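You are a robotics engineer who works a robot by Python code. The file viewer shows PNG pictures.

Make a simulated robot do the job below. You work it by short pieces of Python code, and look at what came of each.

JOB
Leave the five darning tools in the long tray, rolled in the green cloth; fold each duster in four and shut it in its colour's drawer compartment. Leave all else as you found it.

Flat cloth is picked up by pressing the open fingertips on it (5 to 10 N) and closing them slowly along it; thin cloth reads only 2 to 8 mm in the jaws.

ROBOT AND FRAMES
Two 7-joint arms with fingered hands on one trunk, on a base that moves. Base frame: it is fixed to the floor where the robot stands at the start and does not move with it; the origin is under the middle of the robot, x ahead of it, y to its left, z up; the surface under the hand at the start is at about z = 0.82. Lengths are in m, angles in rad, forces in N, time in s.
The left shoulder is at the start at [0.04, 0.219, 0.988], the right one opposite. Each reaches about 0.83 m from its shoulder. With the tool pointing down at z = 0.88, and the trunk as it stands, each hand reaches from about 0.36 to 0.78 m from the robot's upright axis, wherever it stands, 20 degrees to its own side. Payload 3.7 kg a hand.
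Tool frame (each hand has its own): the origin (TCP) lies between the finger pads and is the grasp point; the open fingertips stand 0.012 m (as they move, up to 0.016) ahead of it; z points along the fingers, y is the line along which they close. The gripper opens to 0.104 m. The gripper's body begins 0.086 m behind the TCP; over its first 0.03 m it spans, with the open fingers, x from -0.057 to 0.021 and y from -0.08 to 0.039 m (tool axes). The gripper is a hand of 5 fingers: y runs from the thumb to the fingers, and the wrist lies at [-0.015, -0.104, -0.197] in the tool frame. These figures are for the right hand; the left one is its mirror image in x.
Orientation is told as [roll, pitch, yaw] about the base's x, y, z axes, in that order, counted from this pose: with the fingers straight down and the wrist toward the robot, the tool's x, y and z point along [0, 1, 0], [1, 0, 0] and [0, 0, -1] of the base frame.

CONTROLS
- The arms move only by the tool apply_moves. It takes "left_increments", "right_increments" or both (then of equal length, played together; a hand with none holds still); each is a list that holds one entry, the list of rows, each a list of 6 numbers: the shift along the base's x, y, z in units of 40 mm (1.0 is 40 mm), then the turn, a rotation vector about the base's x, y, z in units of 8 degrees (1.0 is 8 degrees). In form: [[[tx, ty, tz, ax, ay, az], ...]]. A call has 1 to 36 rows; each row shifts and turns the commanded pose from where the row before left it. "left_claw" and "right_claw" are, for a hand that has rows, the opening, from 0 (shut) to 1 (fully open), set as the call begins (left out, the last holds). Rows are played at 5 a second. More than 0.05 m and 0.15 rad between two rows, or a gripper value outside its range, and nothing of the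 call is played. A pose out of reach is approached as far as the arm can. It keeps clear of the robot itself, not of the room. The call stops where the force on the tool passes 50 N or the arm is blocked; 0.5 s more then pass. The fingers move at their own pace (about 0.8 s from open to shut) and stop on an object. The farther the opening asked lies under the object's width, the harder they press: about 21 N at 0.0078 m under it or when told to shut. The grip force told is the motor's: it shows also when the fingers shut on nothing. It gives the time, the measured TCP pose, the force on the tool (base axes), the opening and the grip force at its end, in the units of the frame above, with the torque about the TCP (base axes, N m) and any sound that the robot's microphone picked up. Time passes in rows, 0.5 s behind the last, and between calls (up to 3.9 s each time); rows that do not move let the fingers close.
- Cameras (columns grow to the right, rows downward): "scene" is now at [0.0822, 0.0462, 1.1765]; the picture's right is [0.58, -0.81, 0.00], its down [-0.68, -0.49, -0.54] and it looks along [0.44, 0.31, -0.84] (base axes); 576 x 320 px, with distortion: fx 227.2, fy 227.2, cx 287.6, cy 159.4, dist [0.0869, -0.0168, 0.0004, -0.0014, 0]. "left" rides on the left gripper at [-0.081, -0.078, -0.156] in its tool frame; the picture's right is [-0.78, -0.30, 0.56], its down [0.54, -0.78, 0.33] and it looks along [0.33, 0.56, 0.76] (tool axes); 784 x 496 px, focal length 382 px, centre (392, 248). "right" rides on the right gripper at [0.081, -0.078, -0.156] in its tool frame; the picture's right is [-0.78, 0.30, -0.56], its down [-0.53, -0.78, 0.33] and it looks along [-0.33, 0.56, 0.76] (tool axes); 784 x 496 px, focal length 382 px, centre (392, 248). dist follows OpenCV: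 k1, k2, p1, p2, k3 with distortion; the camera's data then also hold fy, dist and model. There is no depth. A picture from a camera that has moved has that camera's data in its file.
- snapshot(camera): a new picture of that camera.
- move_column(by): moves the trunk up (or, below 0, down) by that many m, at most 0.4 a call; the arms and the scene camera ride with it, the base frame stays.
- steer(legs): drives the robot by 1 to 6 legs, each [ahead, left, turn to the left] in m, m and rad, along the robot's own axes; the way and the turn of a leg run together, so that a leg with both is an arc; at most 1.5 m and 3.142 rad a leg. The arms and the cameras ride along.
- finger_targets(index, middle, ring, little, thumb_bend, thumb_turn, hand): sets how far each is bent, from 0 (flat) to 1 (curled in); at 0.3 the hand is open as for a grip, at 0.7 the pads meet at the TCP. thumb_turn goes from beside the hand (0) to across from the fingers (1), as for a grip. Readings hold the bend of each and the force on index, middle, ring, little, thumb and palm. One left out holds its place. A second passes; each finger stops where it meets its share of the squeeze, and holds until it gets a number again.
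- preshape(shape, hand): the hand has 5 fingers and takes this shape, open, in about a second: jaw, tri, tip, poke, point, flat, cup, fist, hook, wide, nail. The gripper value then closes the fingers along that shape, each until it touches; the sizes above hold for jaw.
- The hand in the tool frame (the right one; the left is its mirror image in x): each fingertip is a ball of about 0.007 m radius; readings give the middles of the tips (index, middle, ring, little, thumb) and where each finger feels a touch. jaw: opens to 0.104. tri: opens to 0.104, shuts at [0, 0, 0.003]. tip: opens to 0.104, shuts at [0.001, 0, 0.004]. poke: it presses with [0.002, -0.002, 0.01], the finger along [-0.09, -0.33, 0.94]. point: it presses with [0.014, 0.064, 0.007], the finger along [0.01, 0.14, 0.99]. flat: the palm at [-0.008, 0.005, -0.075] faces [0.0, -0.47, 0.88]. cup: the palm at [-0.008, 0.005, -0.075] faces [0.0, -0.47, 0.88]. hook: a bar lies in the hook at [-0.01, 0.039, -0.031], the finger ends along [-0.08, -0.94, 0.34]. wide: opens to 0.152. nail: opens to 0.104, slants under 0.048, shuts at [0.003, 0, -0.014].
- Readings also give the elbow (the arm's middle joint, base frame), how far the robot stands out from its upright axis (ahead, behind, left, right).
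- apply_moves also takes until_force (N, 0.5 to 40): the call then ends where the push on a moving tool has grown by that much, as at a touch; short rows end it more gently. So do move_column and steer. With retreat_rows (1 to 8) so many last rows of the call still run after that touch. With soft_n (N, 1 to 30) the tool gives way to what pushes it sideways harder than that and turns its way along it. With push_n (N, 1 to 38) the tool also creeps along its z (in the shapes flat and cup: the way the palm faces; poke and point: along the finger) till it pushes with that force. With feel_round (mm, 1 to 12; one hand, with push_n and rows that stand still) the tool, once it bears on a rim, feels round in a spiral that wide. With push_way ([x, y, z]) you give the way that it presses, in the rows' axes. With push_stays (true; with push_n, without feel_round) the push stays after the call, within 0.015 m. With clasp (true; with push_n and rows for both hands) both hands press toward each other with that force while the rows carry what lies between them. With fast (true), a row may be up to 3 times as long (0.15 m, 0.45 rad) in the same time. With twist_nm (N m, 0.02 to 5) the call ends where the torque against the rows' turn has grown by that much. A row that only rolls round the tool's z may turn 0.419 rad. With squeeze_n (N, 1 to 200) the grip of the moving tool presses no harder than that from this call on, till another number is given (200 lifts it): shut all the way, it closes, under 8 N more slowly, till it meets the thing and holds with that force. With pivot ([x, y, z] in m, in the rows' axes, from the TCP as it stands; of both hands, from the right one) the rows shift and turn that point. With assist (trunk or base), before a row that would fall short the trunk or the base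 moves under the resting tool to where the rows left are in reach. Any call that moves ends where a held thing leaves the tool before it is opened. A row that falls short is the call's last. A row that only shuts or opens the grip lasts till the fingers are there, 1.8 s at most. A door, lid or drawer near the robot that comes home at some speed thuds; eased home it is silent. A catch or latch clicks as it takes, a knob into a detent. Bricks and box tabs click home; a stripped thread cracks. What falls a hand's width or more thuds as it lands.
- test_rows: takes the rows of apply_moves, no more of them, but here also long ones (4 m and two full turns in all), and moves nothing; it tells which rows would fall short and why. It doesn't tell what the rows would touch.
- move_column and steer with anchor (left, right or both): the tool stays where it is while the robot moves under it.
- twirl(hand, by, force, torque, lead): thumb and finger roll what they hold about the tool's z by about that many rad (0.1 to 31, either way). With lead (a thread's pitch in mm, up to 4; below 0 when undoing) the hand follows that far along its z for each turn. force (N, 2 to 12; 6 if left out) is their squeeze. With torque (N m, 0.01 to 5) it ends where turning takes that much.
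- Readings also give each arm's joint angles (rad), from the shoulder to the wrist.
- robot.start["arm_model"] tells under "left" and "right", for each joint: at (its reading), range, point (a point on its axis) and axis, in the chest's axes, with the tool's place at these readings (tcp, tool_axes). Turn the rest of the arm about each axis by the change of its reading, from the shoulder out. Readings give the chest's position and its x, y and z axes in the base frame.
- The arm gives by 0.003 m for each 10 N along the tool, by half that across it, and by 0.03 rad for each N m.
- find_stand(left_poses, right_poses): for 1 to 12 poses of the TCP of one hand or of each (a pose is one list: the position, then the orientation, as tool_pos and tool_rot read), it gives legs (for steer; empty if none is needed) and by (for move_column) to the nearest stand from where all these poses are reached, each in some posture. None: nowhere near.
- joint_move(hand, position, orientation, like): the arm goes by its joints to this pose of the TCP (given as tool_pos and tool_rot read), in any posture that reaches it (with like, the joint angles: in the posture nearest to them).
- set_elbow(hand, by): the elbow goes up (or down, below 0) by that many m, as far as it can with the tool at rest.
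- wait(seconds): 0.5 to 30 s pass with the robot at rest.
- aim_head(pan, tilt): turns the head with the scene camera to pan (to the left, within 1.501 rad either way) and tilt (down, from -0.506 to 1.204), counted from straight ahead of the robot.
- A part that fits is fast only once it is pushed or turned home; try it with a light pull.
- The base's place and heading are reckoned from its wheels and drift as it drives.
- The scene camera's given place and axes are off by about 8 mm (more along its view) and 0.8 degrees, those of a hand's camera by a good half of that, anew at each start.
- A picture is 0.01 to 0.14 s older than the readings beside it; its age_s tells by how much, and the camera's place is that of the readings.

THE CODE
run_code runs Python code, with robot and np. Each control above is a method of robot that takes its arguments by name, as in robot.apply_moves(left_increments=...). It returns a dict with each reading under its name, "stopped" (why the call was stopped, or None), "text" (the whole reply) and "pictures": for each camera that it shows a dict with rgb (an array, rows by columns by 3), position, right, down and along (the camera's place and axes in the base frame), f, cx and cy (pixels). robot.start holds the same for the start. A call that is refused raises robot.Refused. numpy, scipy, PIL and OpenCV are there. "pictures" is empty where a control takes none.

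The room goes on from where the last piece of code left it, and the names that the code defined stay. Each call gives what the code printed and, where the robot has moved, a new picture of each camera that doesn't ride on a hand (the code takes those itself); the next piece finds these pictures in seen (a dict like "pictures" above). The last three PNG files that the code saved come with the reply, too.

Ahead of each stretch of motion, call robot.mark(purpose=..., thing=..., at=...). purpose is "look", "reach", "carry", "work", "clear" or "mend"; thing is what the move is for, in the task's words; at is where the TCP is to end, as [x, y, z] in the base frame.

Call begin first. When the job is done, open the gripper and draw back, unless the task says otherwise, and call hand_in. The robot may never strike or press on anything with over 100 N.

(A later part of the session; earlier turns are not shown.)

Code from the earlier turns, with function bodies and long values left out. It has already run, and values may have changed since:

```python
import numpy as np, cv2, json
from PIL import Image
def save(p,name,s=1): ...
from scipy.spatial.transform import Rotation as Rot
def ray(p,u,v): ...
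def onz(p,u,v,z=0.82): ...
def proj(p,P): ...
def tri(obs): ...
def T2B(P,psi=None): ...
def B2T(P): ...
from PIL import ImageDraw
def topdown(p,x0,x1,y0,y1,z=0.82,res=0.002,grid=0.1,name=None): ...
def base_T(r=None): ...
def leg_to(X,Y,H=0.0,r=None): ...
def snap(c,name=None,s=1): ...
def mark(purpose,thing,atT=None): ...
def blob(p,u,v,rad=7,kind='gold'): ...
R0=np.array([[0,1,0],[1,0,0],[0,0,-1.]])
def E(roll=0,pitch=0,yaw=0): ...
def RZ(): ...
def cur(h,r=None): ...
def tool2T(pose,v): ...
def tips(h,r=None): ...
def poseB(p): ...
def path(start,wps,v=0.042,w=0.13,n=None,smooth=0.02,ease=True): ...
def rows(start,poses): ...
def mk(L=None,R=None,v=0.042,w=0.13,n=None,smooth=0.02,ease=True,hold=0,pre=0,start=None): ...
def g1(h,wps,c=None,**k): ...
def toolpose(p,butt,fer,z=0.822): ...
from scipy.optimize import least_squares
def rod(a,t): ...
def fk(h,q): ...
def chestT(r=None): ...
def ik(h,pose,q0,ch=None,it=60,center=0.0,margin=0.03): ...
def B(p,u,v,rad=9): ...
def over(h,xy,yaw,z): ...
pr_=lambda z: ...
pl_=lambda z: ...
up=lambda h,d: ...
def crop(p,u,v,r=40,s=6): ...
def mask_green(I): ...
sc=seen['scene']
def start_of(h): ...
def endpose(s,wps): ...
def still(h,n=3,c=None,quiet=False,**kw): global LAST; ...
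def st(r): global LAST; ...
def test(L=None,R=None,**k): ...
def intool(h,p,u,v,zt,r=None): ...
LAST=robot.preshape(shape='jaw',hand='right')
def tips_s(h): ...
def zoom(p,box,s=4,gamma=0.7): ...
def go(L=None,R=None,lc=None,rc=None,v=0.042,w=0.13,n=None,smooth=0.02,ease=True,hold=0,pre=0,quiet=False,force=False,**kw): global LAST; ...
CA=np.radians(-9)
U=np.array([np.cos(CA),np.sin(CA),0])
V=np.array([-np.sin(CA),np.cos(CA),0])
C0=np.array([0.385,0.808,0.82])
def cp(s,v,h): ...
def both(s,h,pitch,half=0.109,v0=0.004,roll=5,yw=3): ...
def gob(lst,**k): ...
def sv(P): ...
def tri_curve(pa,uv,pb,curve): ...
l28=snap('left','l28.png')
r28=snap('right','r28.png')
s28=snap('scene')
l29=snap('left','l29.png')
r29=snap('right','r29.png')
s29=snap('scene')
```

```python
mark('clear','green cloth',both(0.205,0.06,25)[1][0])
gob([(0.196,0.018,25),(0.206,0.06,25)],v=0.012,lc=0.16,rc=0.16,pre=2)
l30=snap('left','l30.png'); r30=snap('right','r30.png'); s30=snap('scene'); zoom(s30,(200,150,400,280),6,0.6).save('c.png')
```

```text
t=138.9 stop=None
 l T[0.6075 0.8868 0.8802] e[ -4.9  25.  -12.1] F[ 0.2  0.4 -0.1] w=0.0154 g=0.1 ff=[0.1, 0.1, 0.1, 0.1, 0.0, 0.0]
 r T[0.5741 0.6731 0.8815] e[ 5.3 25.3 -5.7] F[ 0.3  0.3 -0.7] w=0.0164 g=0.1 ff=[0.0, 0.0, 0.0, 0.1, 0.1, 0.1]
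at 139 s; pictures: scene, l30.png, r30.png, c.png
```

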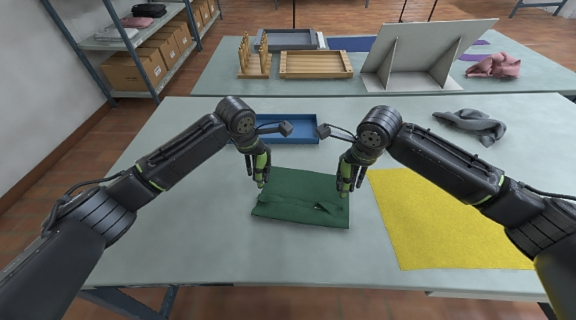

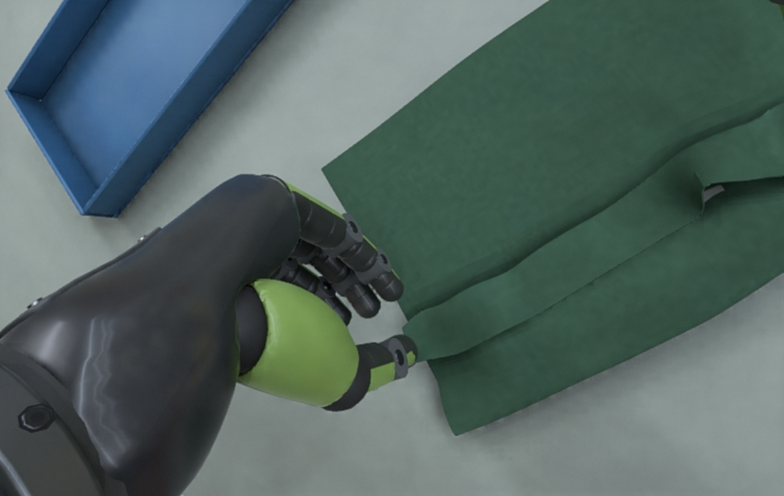

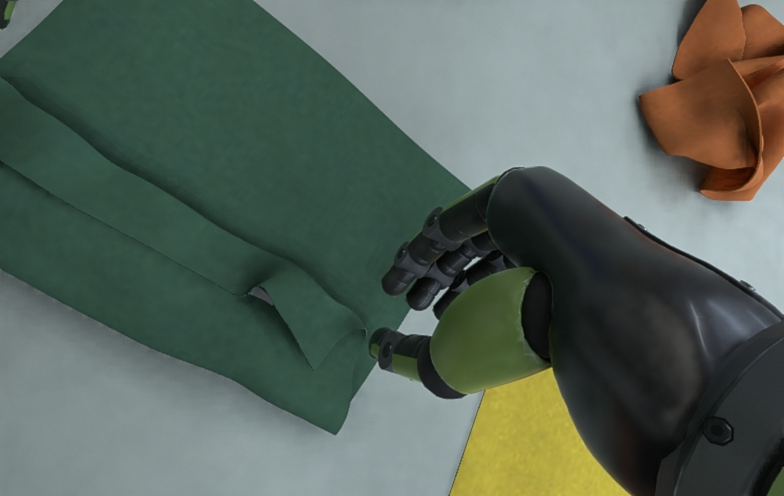

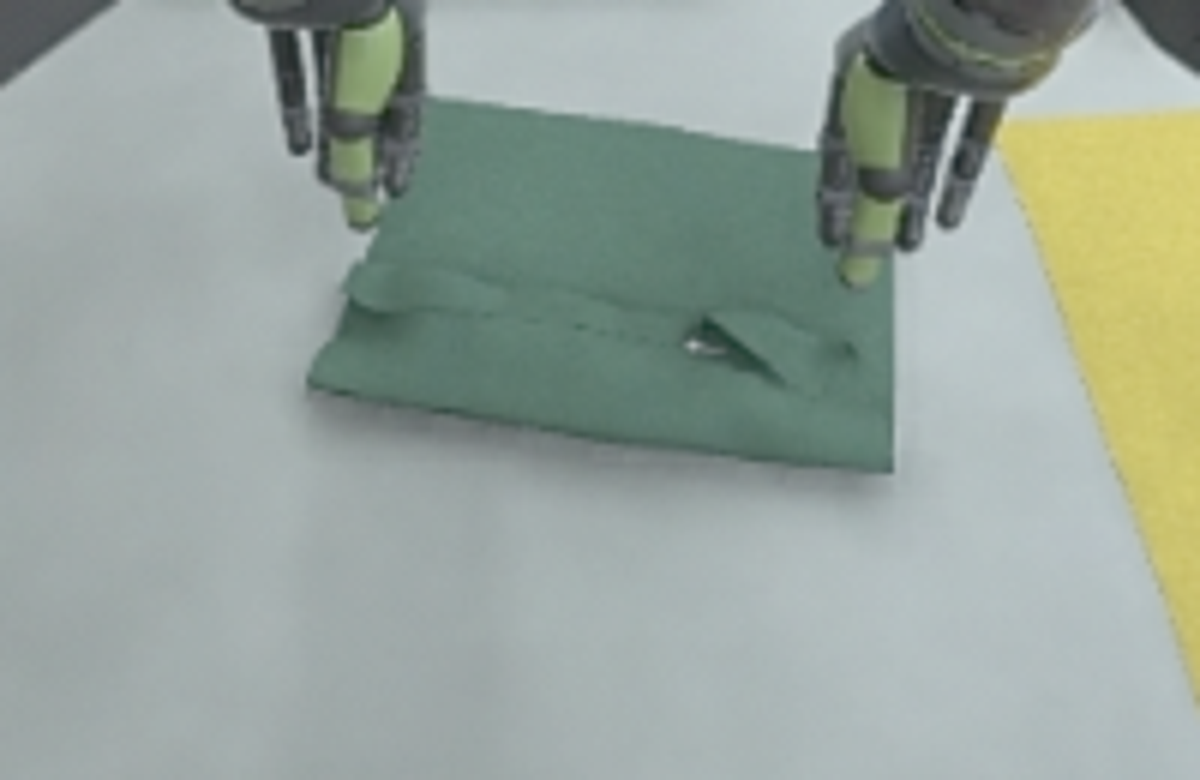

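```python
G=globals()
obs={ 'blue':(0.8265,[('r4',312,132),('r5',348,77),('r6',386,22),('r7',359,62),('l5',453,142),('l6',406,59),('l7',434,95),('l11',366,368)]),
 'black':(0.8265,[('l8',391,12),('l11',339,129),('l12',332,121),('l14',509,298),('r9',601,150),('r10',608,147),('l9',161,203)]),
 'red':(0.8265,[('r4',254,301),('r5',281,294),('r6',316,263),('l5',737,35)]),
 'yel':(0.8265,[('r4',135.5,73),('l5',519,308),('l6',479,258)]),
 'white':(0.8265,[('r8',521,487),('r9',271,277)]),
 'w2':(0.828,[('l16',360,179),('l17',421,145),('r17',248,56)]),
 'b2':(0.828,[('l16',376,156),('l17',449,151),('r17',247,84)]),
 'r2':(0.828,[('l16',392,153),('l17',451,170),('r17',223,90)]),
 'k2':(0.828,[('l16',403,74),('l17',594,117),('r17',316,198)]),
 'y2':(0.828,[('l16',422,69),('l17',598,149),('r17',285,208)]),
 'w3':(0.828,[('l28',492,230),('r28',131,119)]),'w4':(0.828,[('l27',482,215),('r27',180,123)]),'b4':(0.828,[('l27',511,227),('r27',178,155)])}
OB=[]
for k,(z,L) in obs.items():
    for n,u,v in L:
        uu,vv=blob(G[n],u,v,5)
        if not np.isfinite(uu) or abs(uu-u)>3 or abs(vv-v)>3: uu,vv=u,v
        OB.append((k,n,uu,vv))
Z={k:v[0] for k,v in obs.items()}
def corner(p,u,v,w=5):
    g=cv2.cvtColor(p['rgb'],cv2.COLOR_RGB2GRAY); c=cv2.cornerSubPix(g,np.array([[[u,v]]],np.float32),(w,w),(-1,-1),(3,30,0.01))[0,0]
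    return (float(c[0]),float(c[1])) if np.hypot(c[0]-u,c[1]-v)<2.5 else (u,v)
G['sA']=sc; G['sB']=s29
more={'gfl':(0.8215,[('l28',215,97),('l29',279,151),('s28',200+428/6,150+109/6)][:2]),
 'gfr':(0.8215,[('r28',580,127)]),
 'g5l':(0.8215,[('l17',294,94),('r12',296,20),('r11',300,-1)][:2]),
 'g5r':(0.8215,[('l13',455,-1),('r17',503,104),('l16',242,135)][1:]),
 'g5nl':(0.8215,[('l16',577,184),('l17',399,417)]),'g5nr':(0.8215,[('r10',168,193),('r17',392,427)]),
 'ydl':(0.8215,[('r28',689,119),('r29',604,172)]),'yd2':(0.8215,[('r26',529,471),('r27',528,151)][:1])}
for k,(z,L) in more.items():
    if len(L)<2: continue
    Z[k]=z
    for n,u,v in L: OB.append((k,n,*corner(G[n],u,v)))
def fixcam(p,c):
    M=np.stack([p['right'],p['down'],p['along']],1); q=dict(p)
    M2=M@Rot.from_rotvec(c[3:6]).as_matrix(); q['position']=np.array(p['position'])+M@c[:3]
    q['right'],q['down'],q['along']=M2.T; return q
keys=list(Z); X0=np.array([onz(G[[o for o in OB if o[0]==k][0][1]],*[o for o in OB if o[0]==k][0][2:],Z[k]) for k in keys])
def res(x,show=False):
    cl,cr=x[:6],x[6:12]; P=x[12:].reshape(-1,3); r=[]
    for k,n,u,v in OB:
        e=proj(fixcam(G[n],cl if n[0]=='l' else cr),P[keys.index(k)])[0]-[u,v]; r+=list(e/1.5)
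        if show and np.hypot(*e)>3: print(k,n,e)
    r+=list((P[:,2]-[Z[k] for k in keys])/0.0008)+list(np.r_[cl[:3],cr[:3]]/0.004)+list(np.r_[cl[3:],cr[3:]]/0.008)
    return np.array(r)
x0=np.r_[np.zeros(12),X0.ravel()]; sol=least_squares(res,x0,loss='soft_l1',x_scale=0.01)
print(np.sqrt(np.mean(res(x0)**2)),np.sqrt(np.mean(res(sol.x,True)**2))); print(sol.x[:6],sol.x[6:12])
CAL={'left':sol.x[:6],'right':sol.x[6:12],'scene':np.zeros(6)}
PTS=dict(zip(keys,sol.x[12:].reshape(-1,3)))
```

```text
3.2557983382136 0.6220077107334216
[ 0.0025  0.0007  0.0012 -0.0009  0.0068 -0.001 ] [-0.0037  0.0028 -0.0017 -0.0026  0.0015 -0.0006]
at 139 s; pictures: none, as the robot has not moved
```

```python
def snap(c,name=None,s=1):
    p=fixcam(robot.snapshot(camera=c)['pictures'][c],CAL[c])
    if name: save(p,name,s)
    return p
l30c=fixcam(l30,CAL['left']); r30c=fixcam(r30,CAL['right'])
def bright(I,g=0.55): return Image.fromarray(((np.asarray(I)/255.)**g*255).astype(np.uint8))
def svmap(p,s0=0.08,s1=0.36,v0=-0.17,v1=0.17,h=0.005,res=0.0004,g=0.55):
    ss=np.arange(s1,s0,-res); vs=np.arange(v1,v0,-res); S,Vv=np.meshgrid(ss,vs,indexing='ij')
    P=T2B((C0+S[...,None]*U+Vv[...,None]*V+[0,0,h]).reshape(-1,3)); uv=proj(p,P).reshape(*S.shape,2).astype(np.float32)
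    I=bright(Image.fromarray(cv2.remap(p['rgb'],uv[...,0],uv[...,1],cv2.INTER_CUBIC)),g); D=ImageDraw.Draw(I,'RGBA')
    for x in np.arange(np.ceil(s0/0.02)*0.02,s1,0.02):
        r=(s1-x)/res; D.line([(0,r),(I.width,r)],fill=(255,0,0,50)); D.text((2,r+1),'%.2f'%x,fill=(255,0,0,255))
    for y in np.arange(np.ceil(v0/0.02)*0.02,v1,0.02):
        c=(v1-y)/res; D.line([(c,0),(c,I.height)],fill=(255,0,0,50)); D.text((c+2,2),'%.2f'%y,fill=(255,0,0,255))
    return I
svmap(l30c,h=0.006).save('a.png'); svmap(r30c,h=0.006).save('b.png'); svmap(s30,h=0.006).save('c.png')
for k,o in dict(hem=[(l30c,701,215),(r30c,245,294)],hem2=[(l30c,696,175),(r30c,263,283)]).items():
    X,e=tri(o); print(k,sv(B2T(X)),e)
```

```text
hem [ 0.1697 -0.0399  0.0078] [0.0015, 0.0015]
hem2 [ 0.1846 -0.0443  0.0201] [0.0023, 0.0023]
at 139 s; pictures: a.png, b.png, c.png
```

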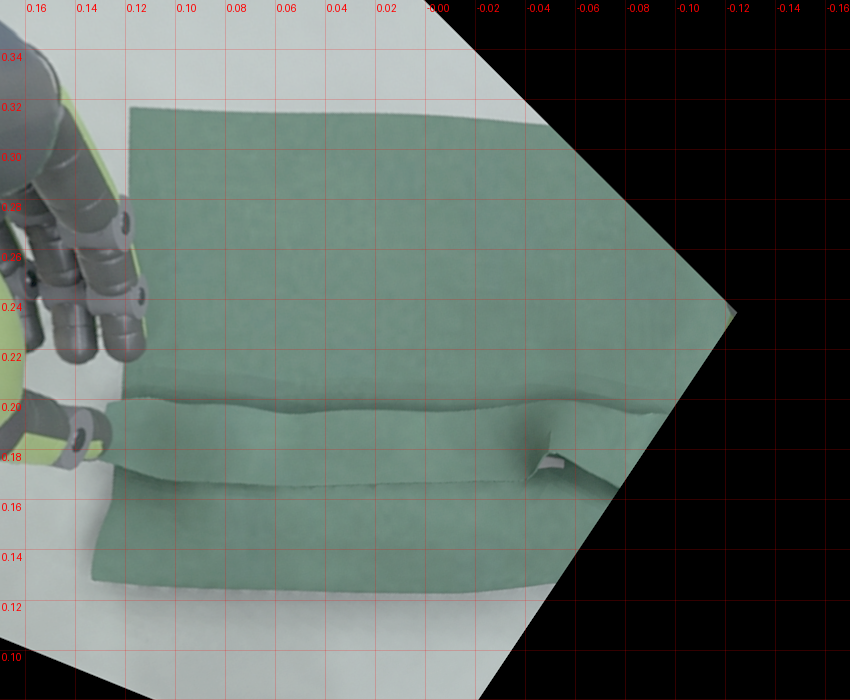

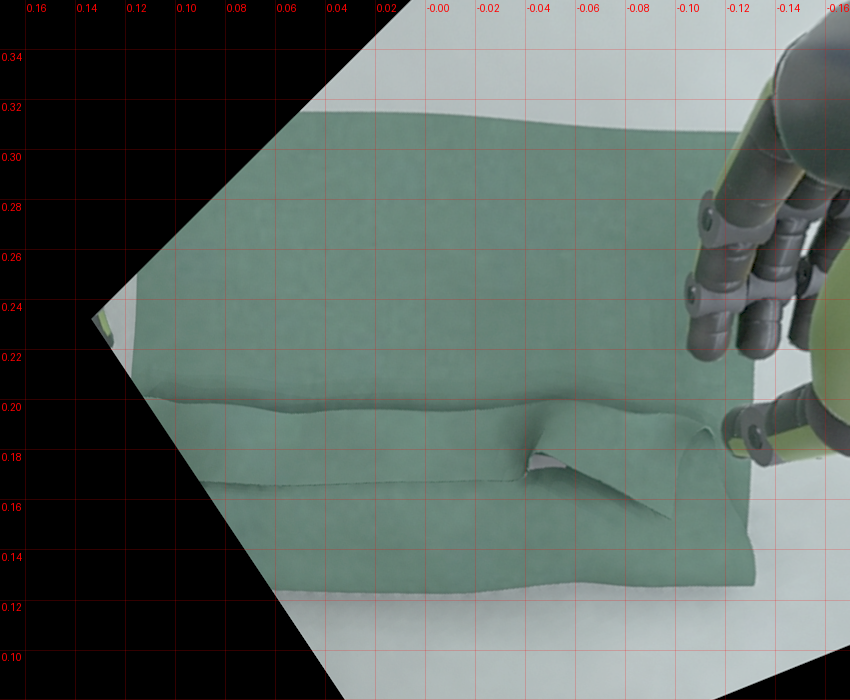

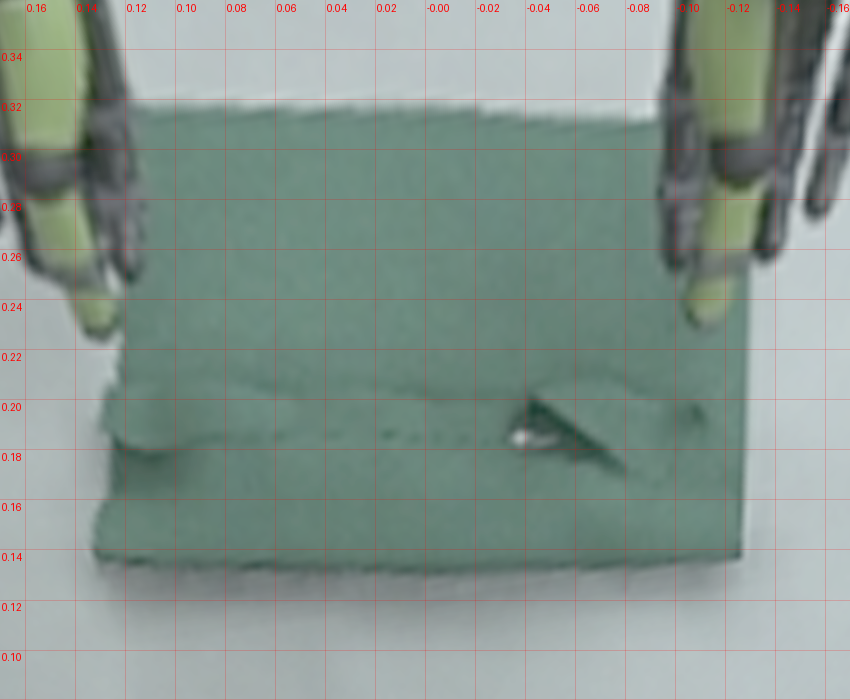

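```python
mark('reach','green cloth',cp(0.08,0.02,0.05))
YA=np.degrees(CA)
go(R=[(cp(0.13,-0.10,0.085),E(0,-10,YA))],quiet=True)
st(robot.preshape(shape='flat',hand='right')); print(LAST['right_fingertips'],LAST['right_bend'])
st(robot.finger_targets(index=0.6,middle=0.6,ring=0.6,little=0.6,thumb_bend=0.2,thumb_turn=0.0,hand='left')); print(LAST['left_fingertips'],LAST['left_bend'])
r31=snap('right','r31.png'); l31=snap('left','l31.png')
```

```text
t=141.4 stop=None
 l T[0.6072 0.8867 0.8801] e[ -4.9  25.  -12.1] F[0.  0.5 1.4] w=0.0154 g=0.0 ff=[0.0, 0.0, 0.0, 0.1, 0.0, 0.1]
 r T[0.4993 0.6885 0.9061] e[  0.3 -10.   -9.1] F[-0.9 -1.  -0.3] w=0.0958 g=0.0 ff=[0.0, 0.1, 0.1, 0.1, 0.1, 0.1]
[[0.0115, 0.0928, -0.0208], [-0.0113, 0.0993, -0.012], [-0.0335, 0.0921, -0.0202], [-0.0559, 0.0721, -0.0323], [0.045, 0.0534, -0.0452]] [0.04, 0.05, 0.04, 0.07, 0.34, 0.12]
t=142.7 stop=None
 l T[0.6072 0.8867 0.8801] e[ -4.9  25.  -12.1] F[-0.  -0.1  0. ] w=0.0792 g=0.0 ff=[0.0, 0.1, 0.0, 0.1, 0.0, 0.1]
 r T[0.4991 0.6885 0.906 ] e[ 0.3 -9.9 -9.1] F[ 0.  -0.1  0. ] w=0.0002 g=0.0 ff=[0.0, 0.0, 0.0, 0.1, 0.0, 0.0]
[[-0.0059, 0.0199, 0.0037], [0.0112, 0.0204, 0.0036], [0.028, 0.02, -0.0002], [0.0429, 0.0227, -0.0122], [-0.0347, -0.0686, -0.0061]] [0.6, 0.6, 0.6, 0.6, 0.27, 0.75]
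at 143 s; pictures: scene, r31.png, l31.png
```

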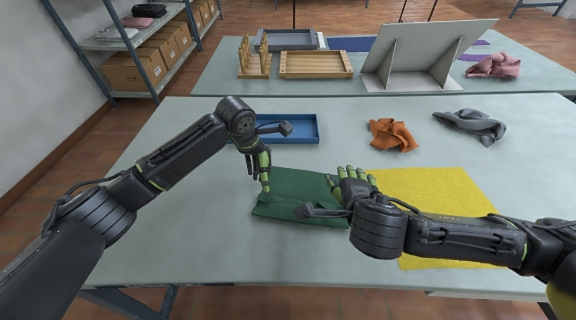

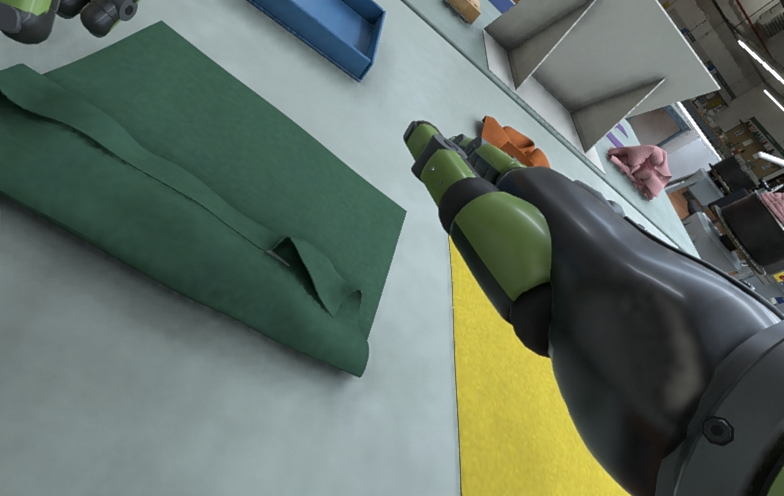

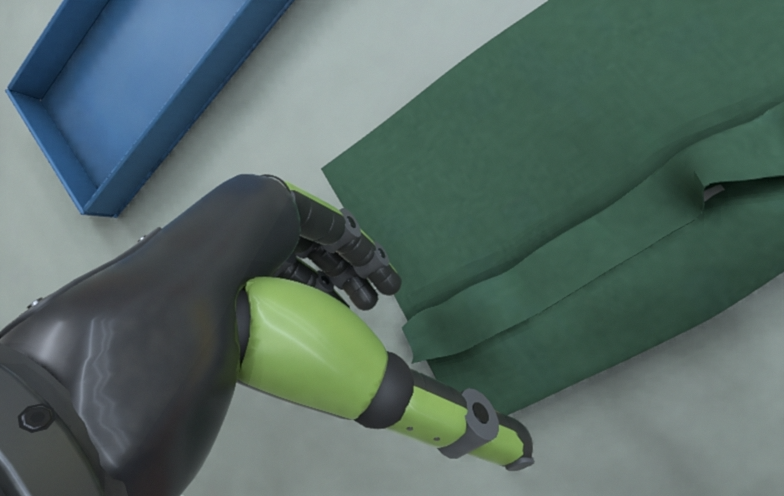

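```python
camT={'right':dict(position=np.array([0.081,-0.078,-0.156]),right=np.array([-0.78,0.30,-0.56]),down=np.array([-0.53,-0.78,0.33]),along=np.array([-0.33,0.56,0.76]),f=382,cx=392,cy=248)}
# exact camera in tool frame from the present picture
def cam_in_tool(h,p):
    pos=np.array(LAST[h+'_tool_pos']); M=Rot.from_euler('xyz',LAST[h+'_tool_rot']).as_matrix()@R0
    q=dict(p); q['position']=M.T@(np.array(p['position'])-pos)
    for k in('right','down','along'): q[k]=M.T@np.array(p[k])
    return q
cT=cam_in_tool('right',r31); cTl=cam_in_tool('left',l31)
def onx(p,u,v,x):
    o,d=ray(p,u,v); return o+d*(x-o[0])/d[0]
print('closed: DIP',onx(cT,393,284,0.014),'PIP',onx(cT,427,247,0.014),'MCP?',onx(cT,493,205,0.012),'tip',proj(cT,[0.0068,0.0029,0.0037]))
print('open .4: DIP',onx(cT,414,233,0.014),'PIP',onx(cT,440,206,0.014))
# circle fit of the index tip over the bends seen
pts=np.array([[0.0928,-0.0208],[0.0574,0.003],[0.0199,0.0037],[0.0029,0.0037]])
print(cT['position'],cT['along'])
s31=snap('scene'); zoom(s31,(230,110,430,270),6,0.6).save('c.png')
zoom(r30,(370,150,560,330),5,0.5).save('a.png')
```

```text
closed: DIP [ 0.014   0.0048 -0.0136] PIP [ 0.014   0.0186 -0.0335] MCP? [ 0.012   0.0259 -0.0692] tip [[383.7472 303.0606]]
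open .4: DIP [ 0.014   0.0349 -0.0167] PIP [ 0.014   0.0442 -0.0336]
[ 0.0839 -0.0814 -0.1551] [-0.3381  0.5538  0.761 ]
at 143 s; pictures: c.png, a.png
```

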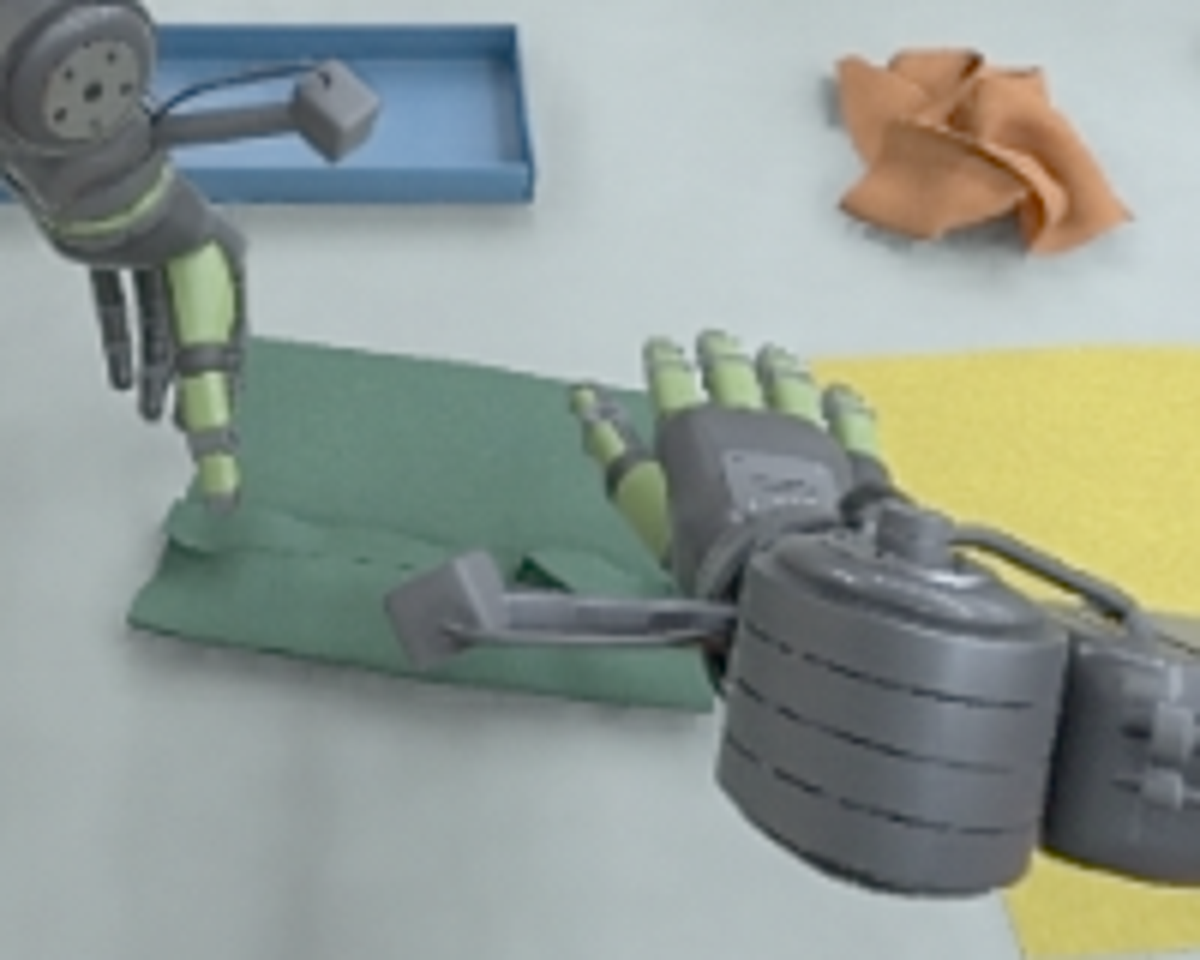

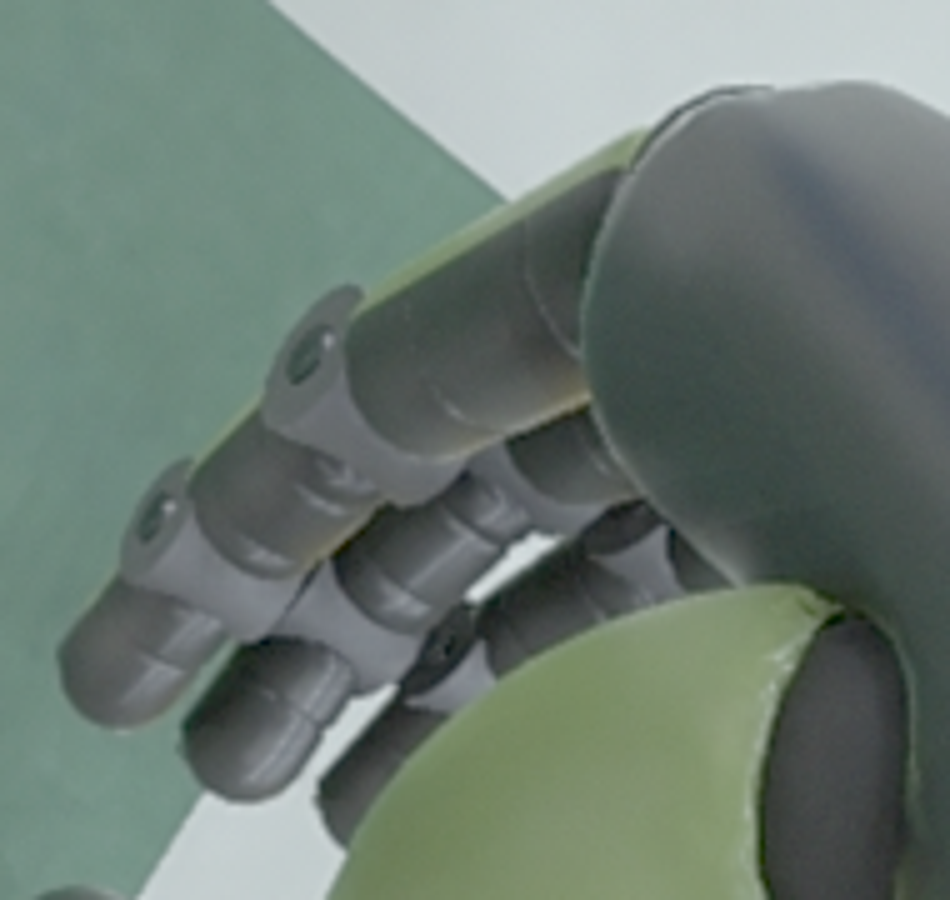

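```python
def at(tipv,P,q): return (np.array(P)-q.apply(np.array(tipv,float)@R0.T),q)
TL=[0.0112,0.0204,0.0036]; TRm=[-0.0113,0.0993,-0.012]
qF=E(-3,28,YA); qR=E(0,-31,YA)
mark('reach','green cloth',at(TL,cp(0.212,0.0,0.02),qF)[0])
go(L=[at(TL,cp(0.225,0.06,0.045),qF),at(TL,cp(0.213,0.003,0.02),qF)],R=[at(TRm,cp(0.17,-0.10,0.075),E(0,-25,YA)),at(TRm,cp(0.09,-0.005,0.05),qR)],v=0.03)
print(LAST['left_fingertips'],LAST['left_bend']); print([sv(x) for x in tips('left')]); print([sv(x) for x in tips('right')])
r32=snap('right','r32.png'); l32=snap('left','l32.png')
```

```text
t=145.0 stop=None
 l T[0.5795 0.7705 0.8537] e[-3.  28.1 -9. ] F[-0.3 -0.3  0.1] w=0.1137 g=0.1 ff=[0.0, 0.0, 0.0, 0.0, 0.1, 0.1]
 r T[0.3984 0.8114 0.8106] e[  0.3 -31.1  -9.1] F[ 0.2 -0.3 -0.3] w=0.0002 g=0.2 ff=[0.0, 0.0, 0.1, 0.0, 0.1, 0.0]
[[-0.0059, 0.0199, 0.0037], [0.0112, 0.0204, 0.0036], [0.028, 0.02, -0.0002], [0.0429, 0.0227, -0.0122], [-0.0967, -0.0511, -0.0522]] [0.6, 0.6, 0.6, 0.6, 0.27, 0.25]
[array([ 0.2139, -0.0127,  0.0213]), array([0.214 , 0.0044, 0.0204]), array([0.215 , 0.0214, 0.0231]), array([0.2226, 0.0369, 0.0317]), array([ 0.1799, -0.1004,  0.1083])]
[array([0.0823, 0.0171, 0.0607]), array([ 0.0936, -0.0056,  0.0617]), array([ 0.0829, -0.0276,  0.0604]), array([ 0.0574, -0.0503,  0.0602]), array([0.0357, 0.047 , 0.0597])]
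at 145 s; pictures: scene, r32.png, l32.png
```

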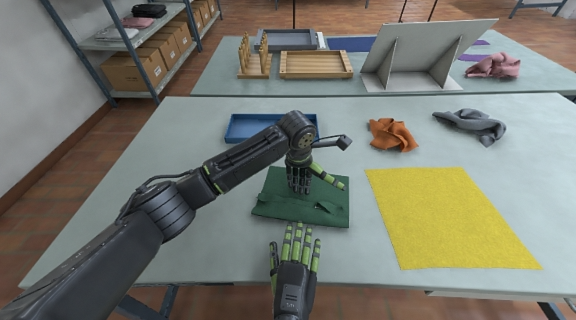

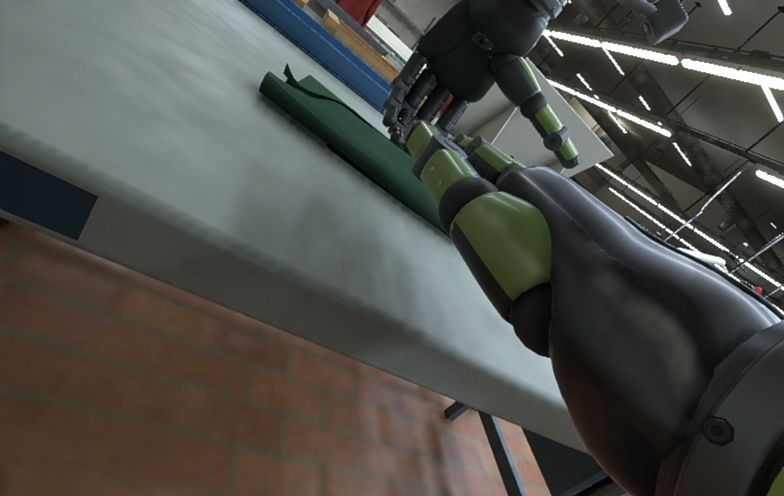

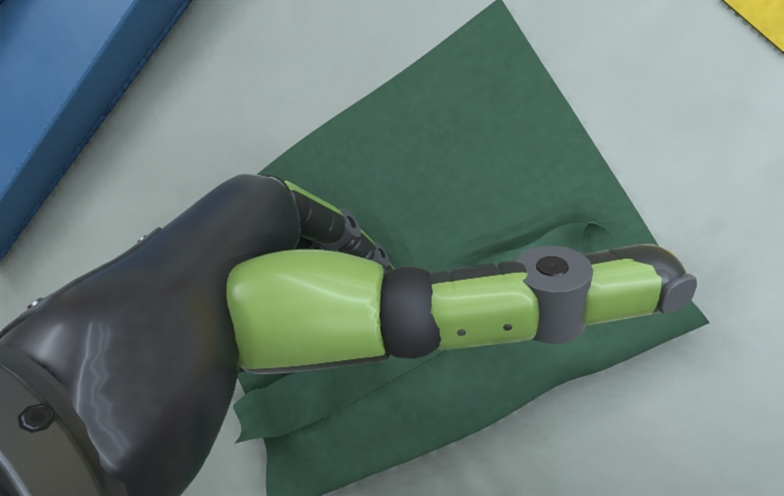

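```python
print(LAST['right_fingertips'],LAST['right_bend'])
mark('work','green cloth',at(TL,cp(0.196,0.003,0.0105),qF)[0])
go(L=[at(TL,cp(0.212,0.003,0.0105),qF),at(TL,cp(0.196,0.003,0.0105),qF)],v=0.006,smooth=0.003)
print(LAST['left_fingertips'],LAST['left_bend']); print([sv(x) for x in tips('left')])
print(LAST['right_fingertips'],LAST['right_bend'])
r33=snap('right'); l33=snap('left','l33.png'); zoom(r33,(240,20,500,240),4,0.55).save('a.png'); s33=snap('scene'); zoom(s33,(220,130,400,260),6,0.6).save('c.png')
```

```text
[[0.012, 0.0958, -0.024], [-0.0107, 0.106, -0.0191], [-0.0327, 0.0962, -0.0236], [-0.0554, 0.0744, -0.0367], [0.0419, 0.0554, -0.0471]] [0.0, 0.0, 0.0, 0.01, 0.7, 0.0]
t=146.8 stop=None
 l T[0.5641 0.7731 0.8431] e[-3.2 28.  -9. ] F[ 0.  -0.4  0.1] w=0.1315 g=0.0 ff=[0.0, 0.1, 0.0, 0.1, 0.0, 0.1]
 r T[0.3985 0.8111 0.8106] e[  0.3 -31.1  -9.1] F[ 0.1 -0.  -0.1] w=0.0002 g=0.1 ff=[0.1, 0.0, 0.1, 0.0, 0.0, 0.0]
[[-0.0059, 0.0199, 0.0037], [0.0112, 0.0204, 0.0036], [0.028, 0.02, -0.0002], [0.042, 0.0229, -0.0134], [-0.1081, -0.036, -0.0846]] [0.6, 0.6, 0.6, 0.59, 0.22, 0.04]
[array([ 0.1983, -0.0126,  0.0108]), array([0.1984, 0.0045, 0.0098]), array([0.1994, 0.0215, 0.0125]), array([0.2078, 0.0362, 0.0221]), array([ 0.193 , -0.1098,  0.1198])]
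[[0.012, 0.0958, -0.024], [-0.0107, 0.106, -0.0191], [-0.0327, 0.0962, -0.0236], [-0.0554, 0.0744, -0.0367], [0.0419, 0.0554, -0.0471]] [0.0, 0.0, 0.0, 0.01, 0.7, 0.0]
at 147 s; pictures: scene, l33.png, a.png, c.png
```

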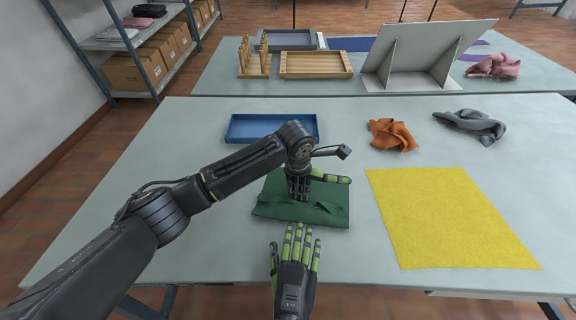

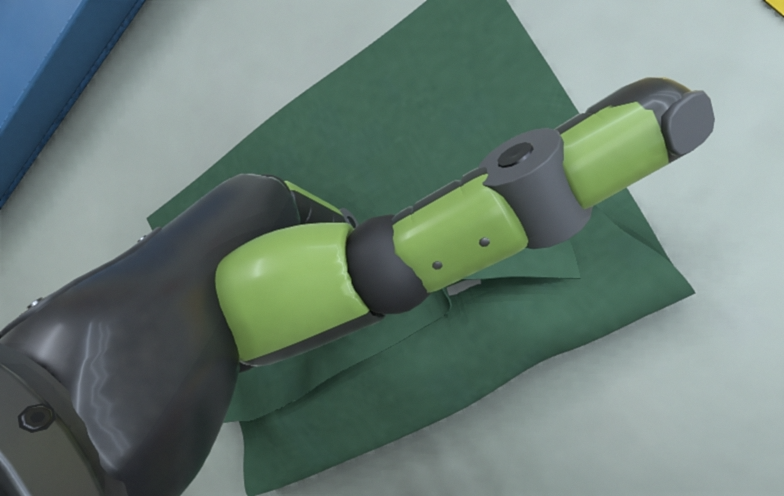

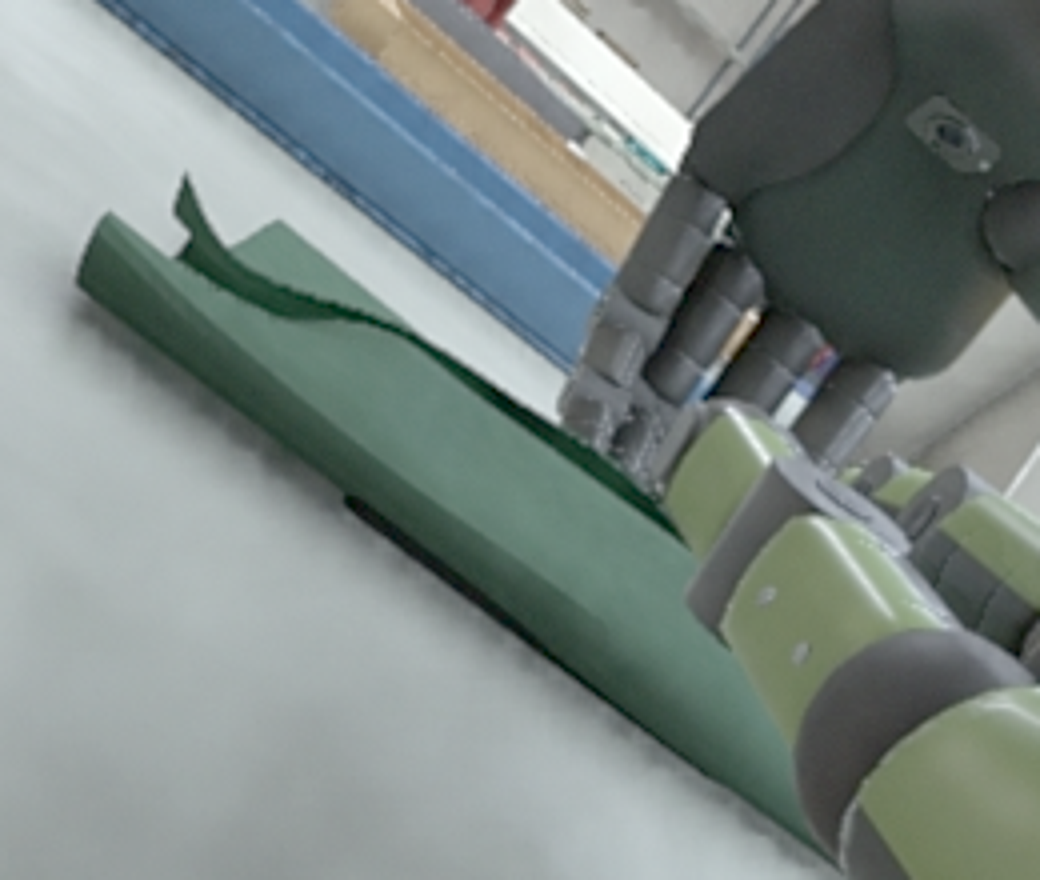

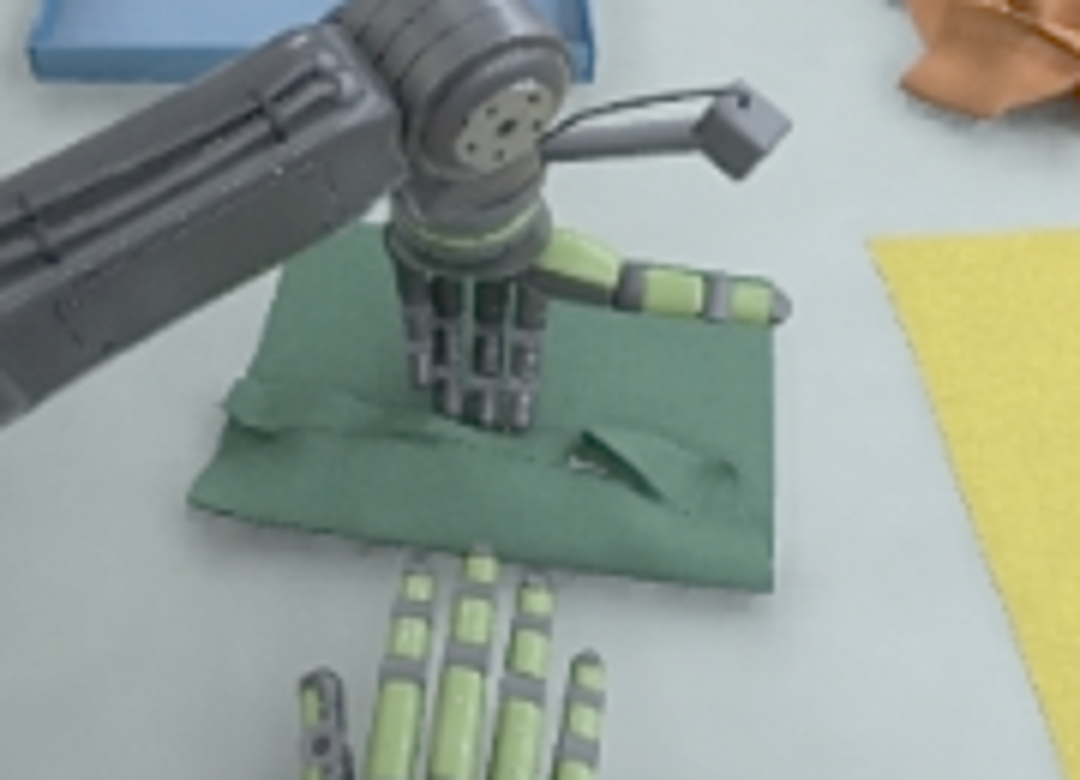

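```python
TRm=[-0.0107,0.106,-0.0191]; qR=E(0,-25,YA)
mark('work','green cloth',at(TRm,cp(0.172,0.0,0.03),qR)[0])
go(R=[at(TRm,cp(0.14,0.0,0.055),qR),at(TRm,cp(0.172,0.0,0.046),qR)],v=0.02,quiet=True)
r=go(R=[at(TRm,cp(0.172,0.0,0.020),qR)],v=0.002,ease=False,until_force=1.5,hold=3)
print([sv(x) for x in tips('right')])
r34=snap('right'); l34=snap('left','l34.png'); zoom(r34,(180,20,500,300),3,0.55).save('a.png'); s34=snap('scene'); zoom(s34,(220,130,400,260),6,0.6).save('c.png')
```

```text
!! right off target by [ 0.0002 -0.0001  0.0082]
t=151.3 stop=stopped in row 11 (right hand): the force on the tool changed by as much as was asked; the commanded pose now lies on the row's line, as far along as the tool got
 l T[0.5641 0.7727 0.8431] e[-3.2 28.  -9.1] F[ 0.4 -0.2  0.7] w=0.1315 g=0.1 ff=[0.1, 0.0, 0.1, 0.0, 0.1, 0.0]
 r T[0.4699 0.8053 0.7861] e[  0.1 -25.3  -9.1] F[-0.7  0.9  0.3] w=0.0961 g=0.0 ff=[0.0, 0.0, 0.0, 0.0, 0.1, 0.0]
 stopped in row 11 (right hand): the force on the tool changed by as much as was asked; the commanded pose now lies on the row's line, as far along as the tool got
[array([0.1617, 0.0218, 0.0303]), array([ 0.1719, -0.0002,  0.0293]), array([ 0.1611, -0.0223,  0.0285]), array([ 0.1357, -0.045 ,  0.031 ]), array([0.1142, 0.0524, 0.0324])]
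at 151 s; pictures: scene, l34.png, a.png, c.png
```

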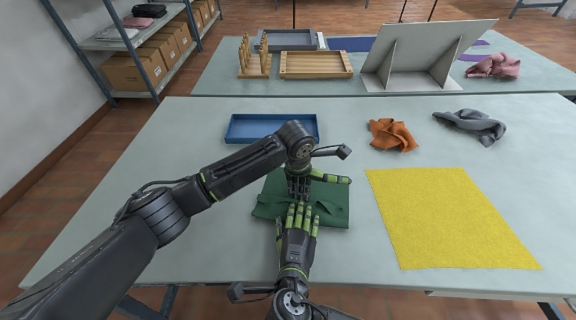

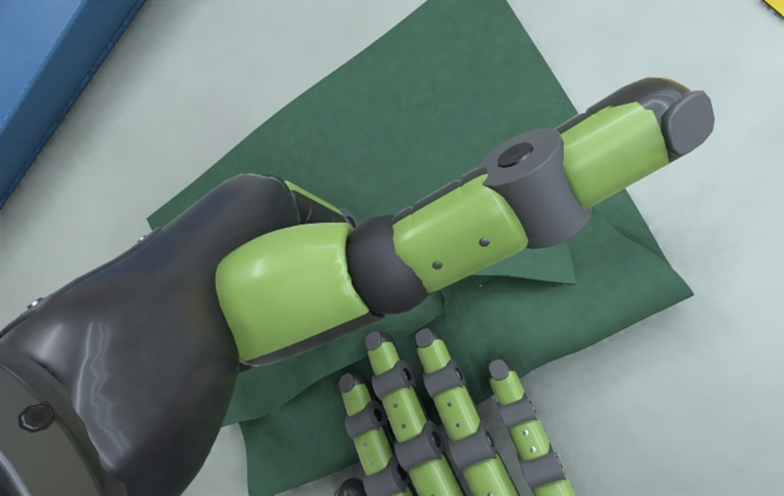

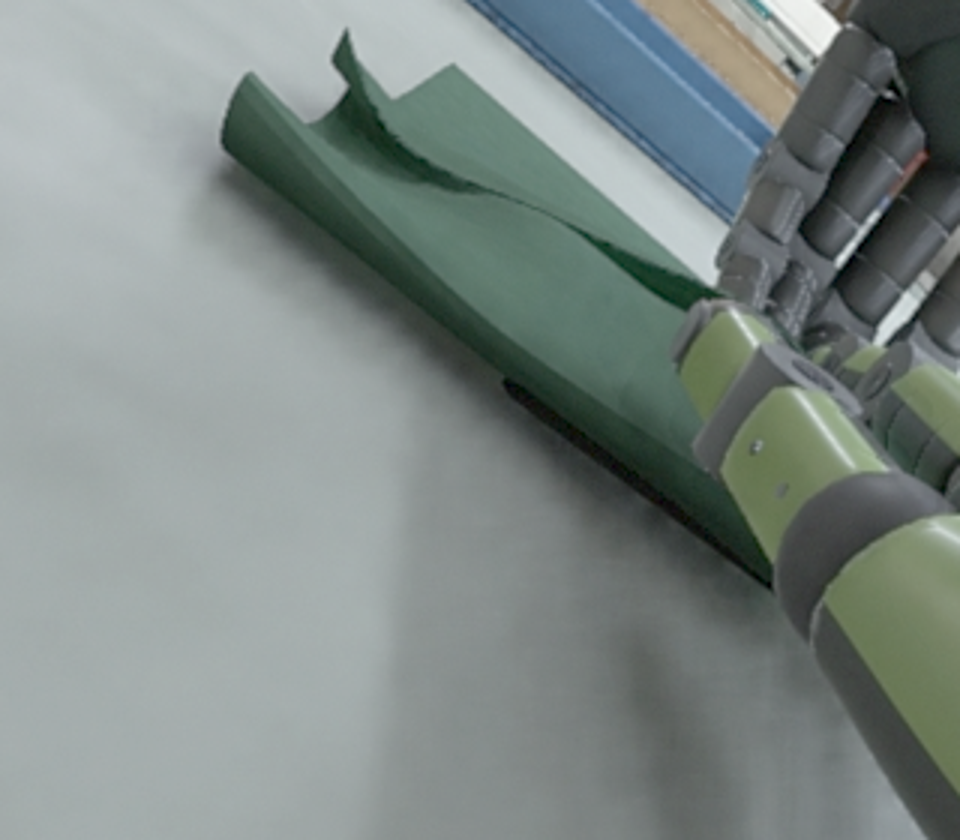

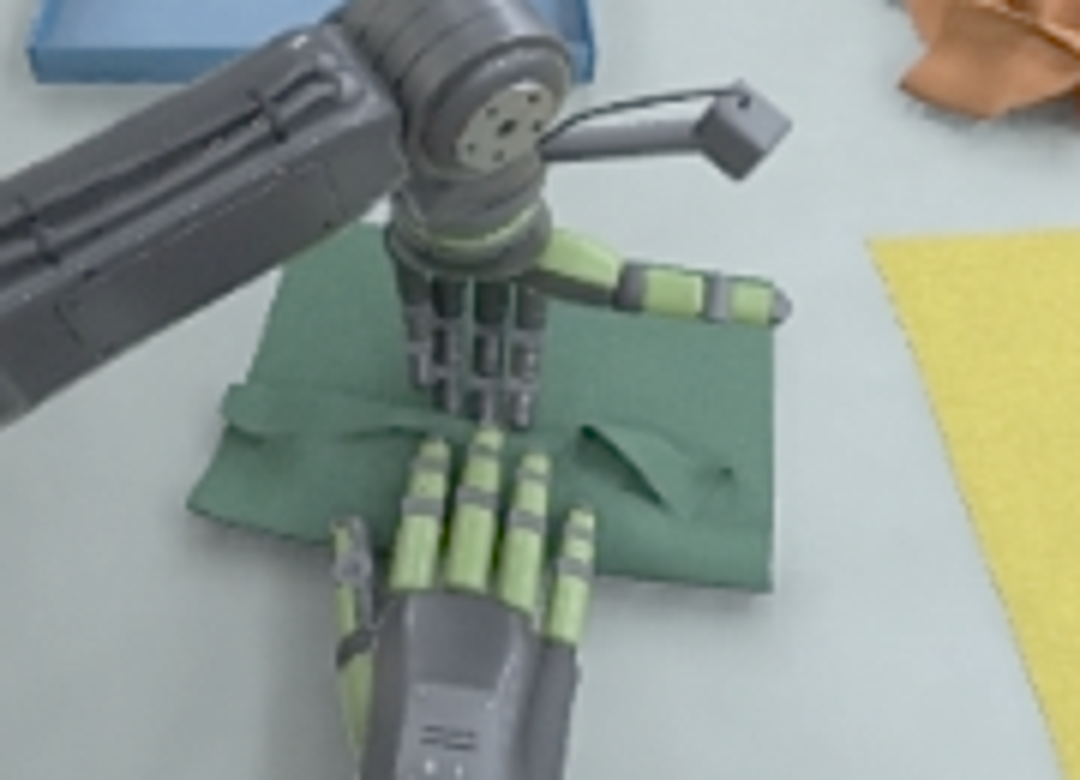

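```python
still('right',8,push_n=2)
print([sv(x) for x in tips('right')])
r34=snap('right'); l34=snap('left','l34.png'); zoom(r34,(180,20,500,300),3,0.55).save('a.png')
```

```text
t=153.2 stop=None
 l T[0.5641 0.7727 0.8432] e[-3.2 28.  -9.1] F[0.3 0.  0. ] w=0.1315 g=0.1 ff=[0.1, 0.0, 0.0, 0.0, 0.0, 0.0]
 r T[0.4704 0.8063 0.7841] e[  0.1 -25.3  -9.1] F[0.4 0.2 1.4] w=0.0000 g=0.1 ff=[0.0, 0.0, 0.1, 0.0, 0.1, 0.0]
[array([0.1612, 0.0231, 0.0269]), array([0.1723, 0.0008, 0.0273]), array([ 0.1614, -0.0212,  0.0265]), array([ 0.1361, -0.0439,  0.029 ]), array([0.1146, 0.0534, 0.0304])]
at 153 s; pictures: scene, l34.png, a.png
```

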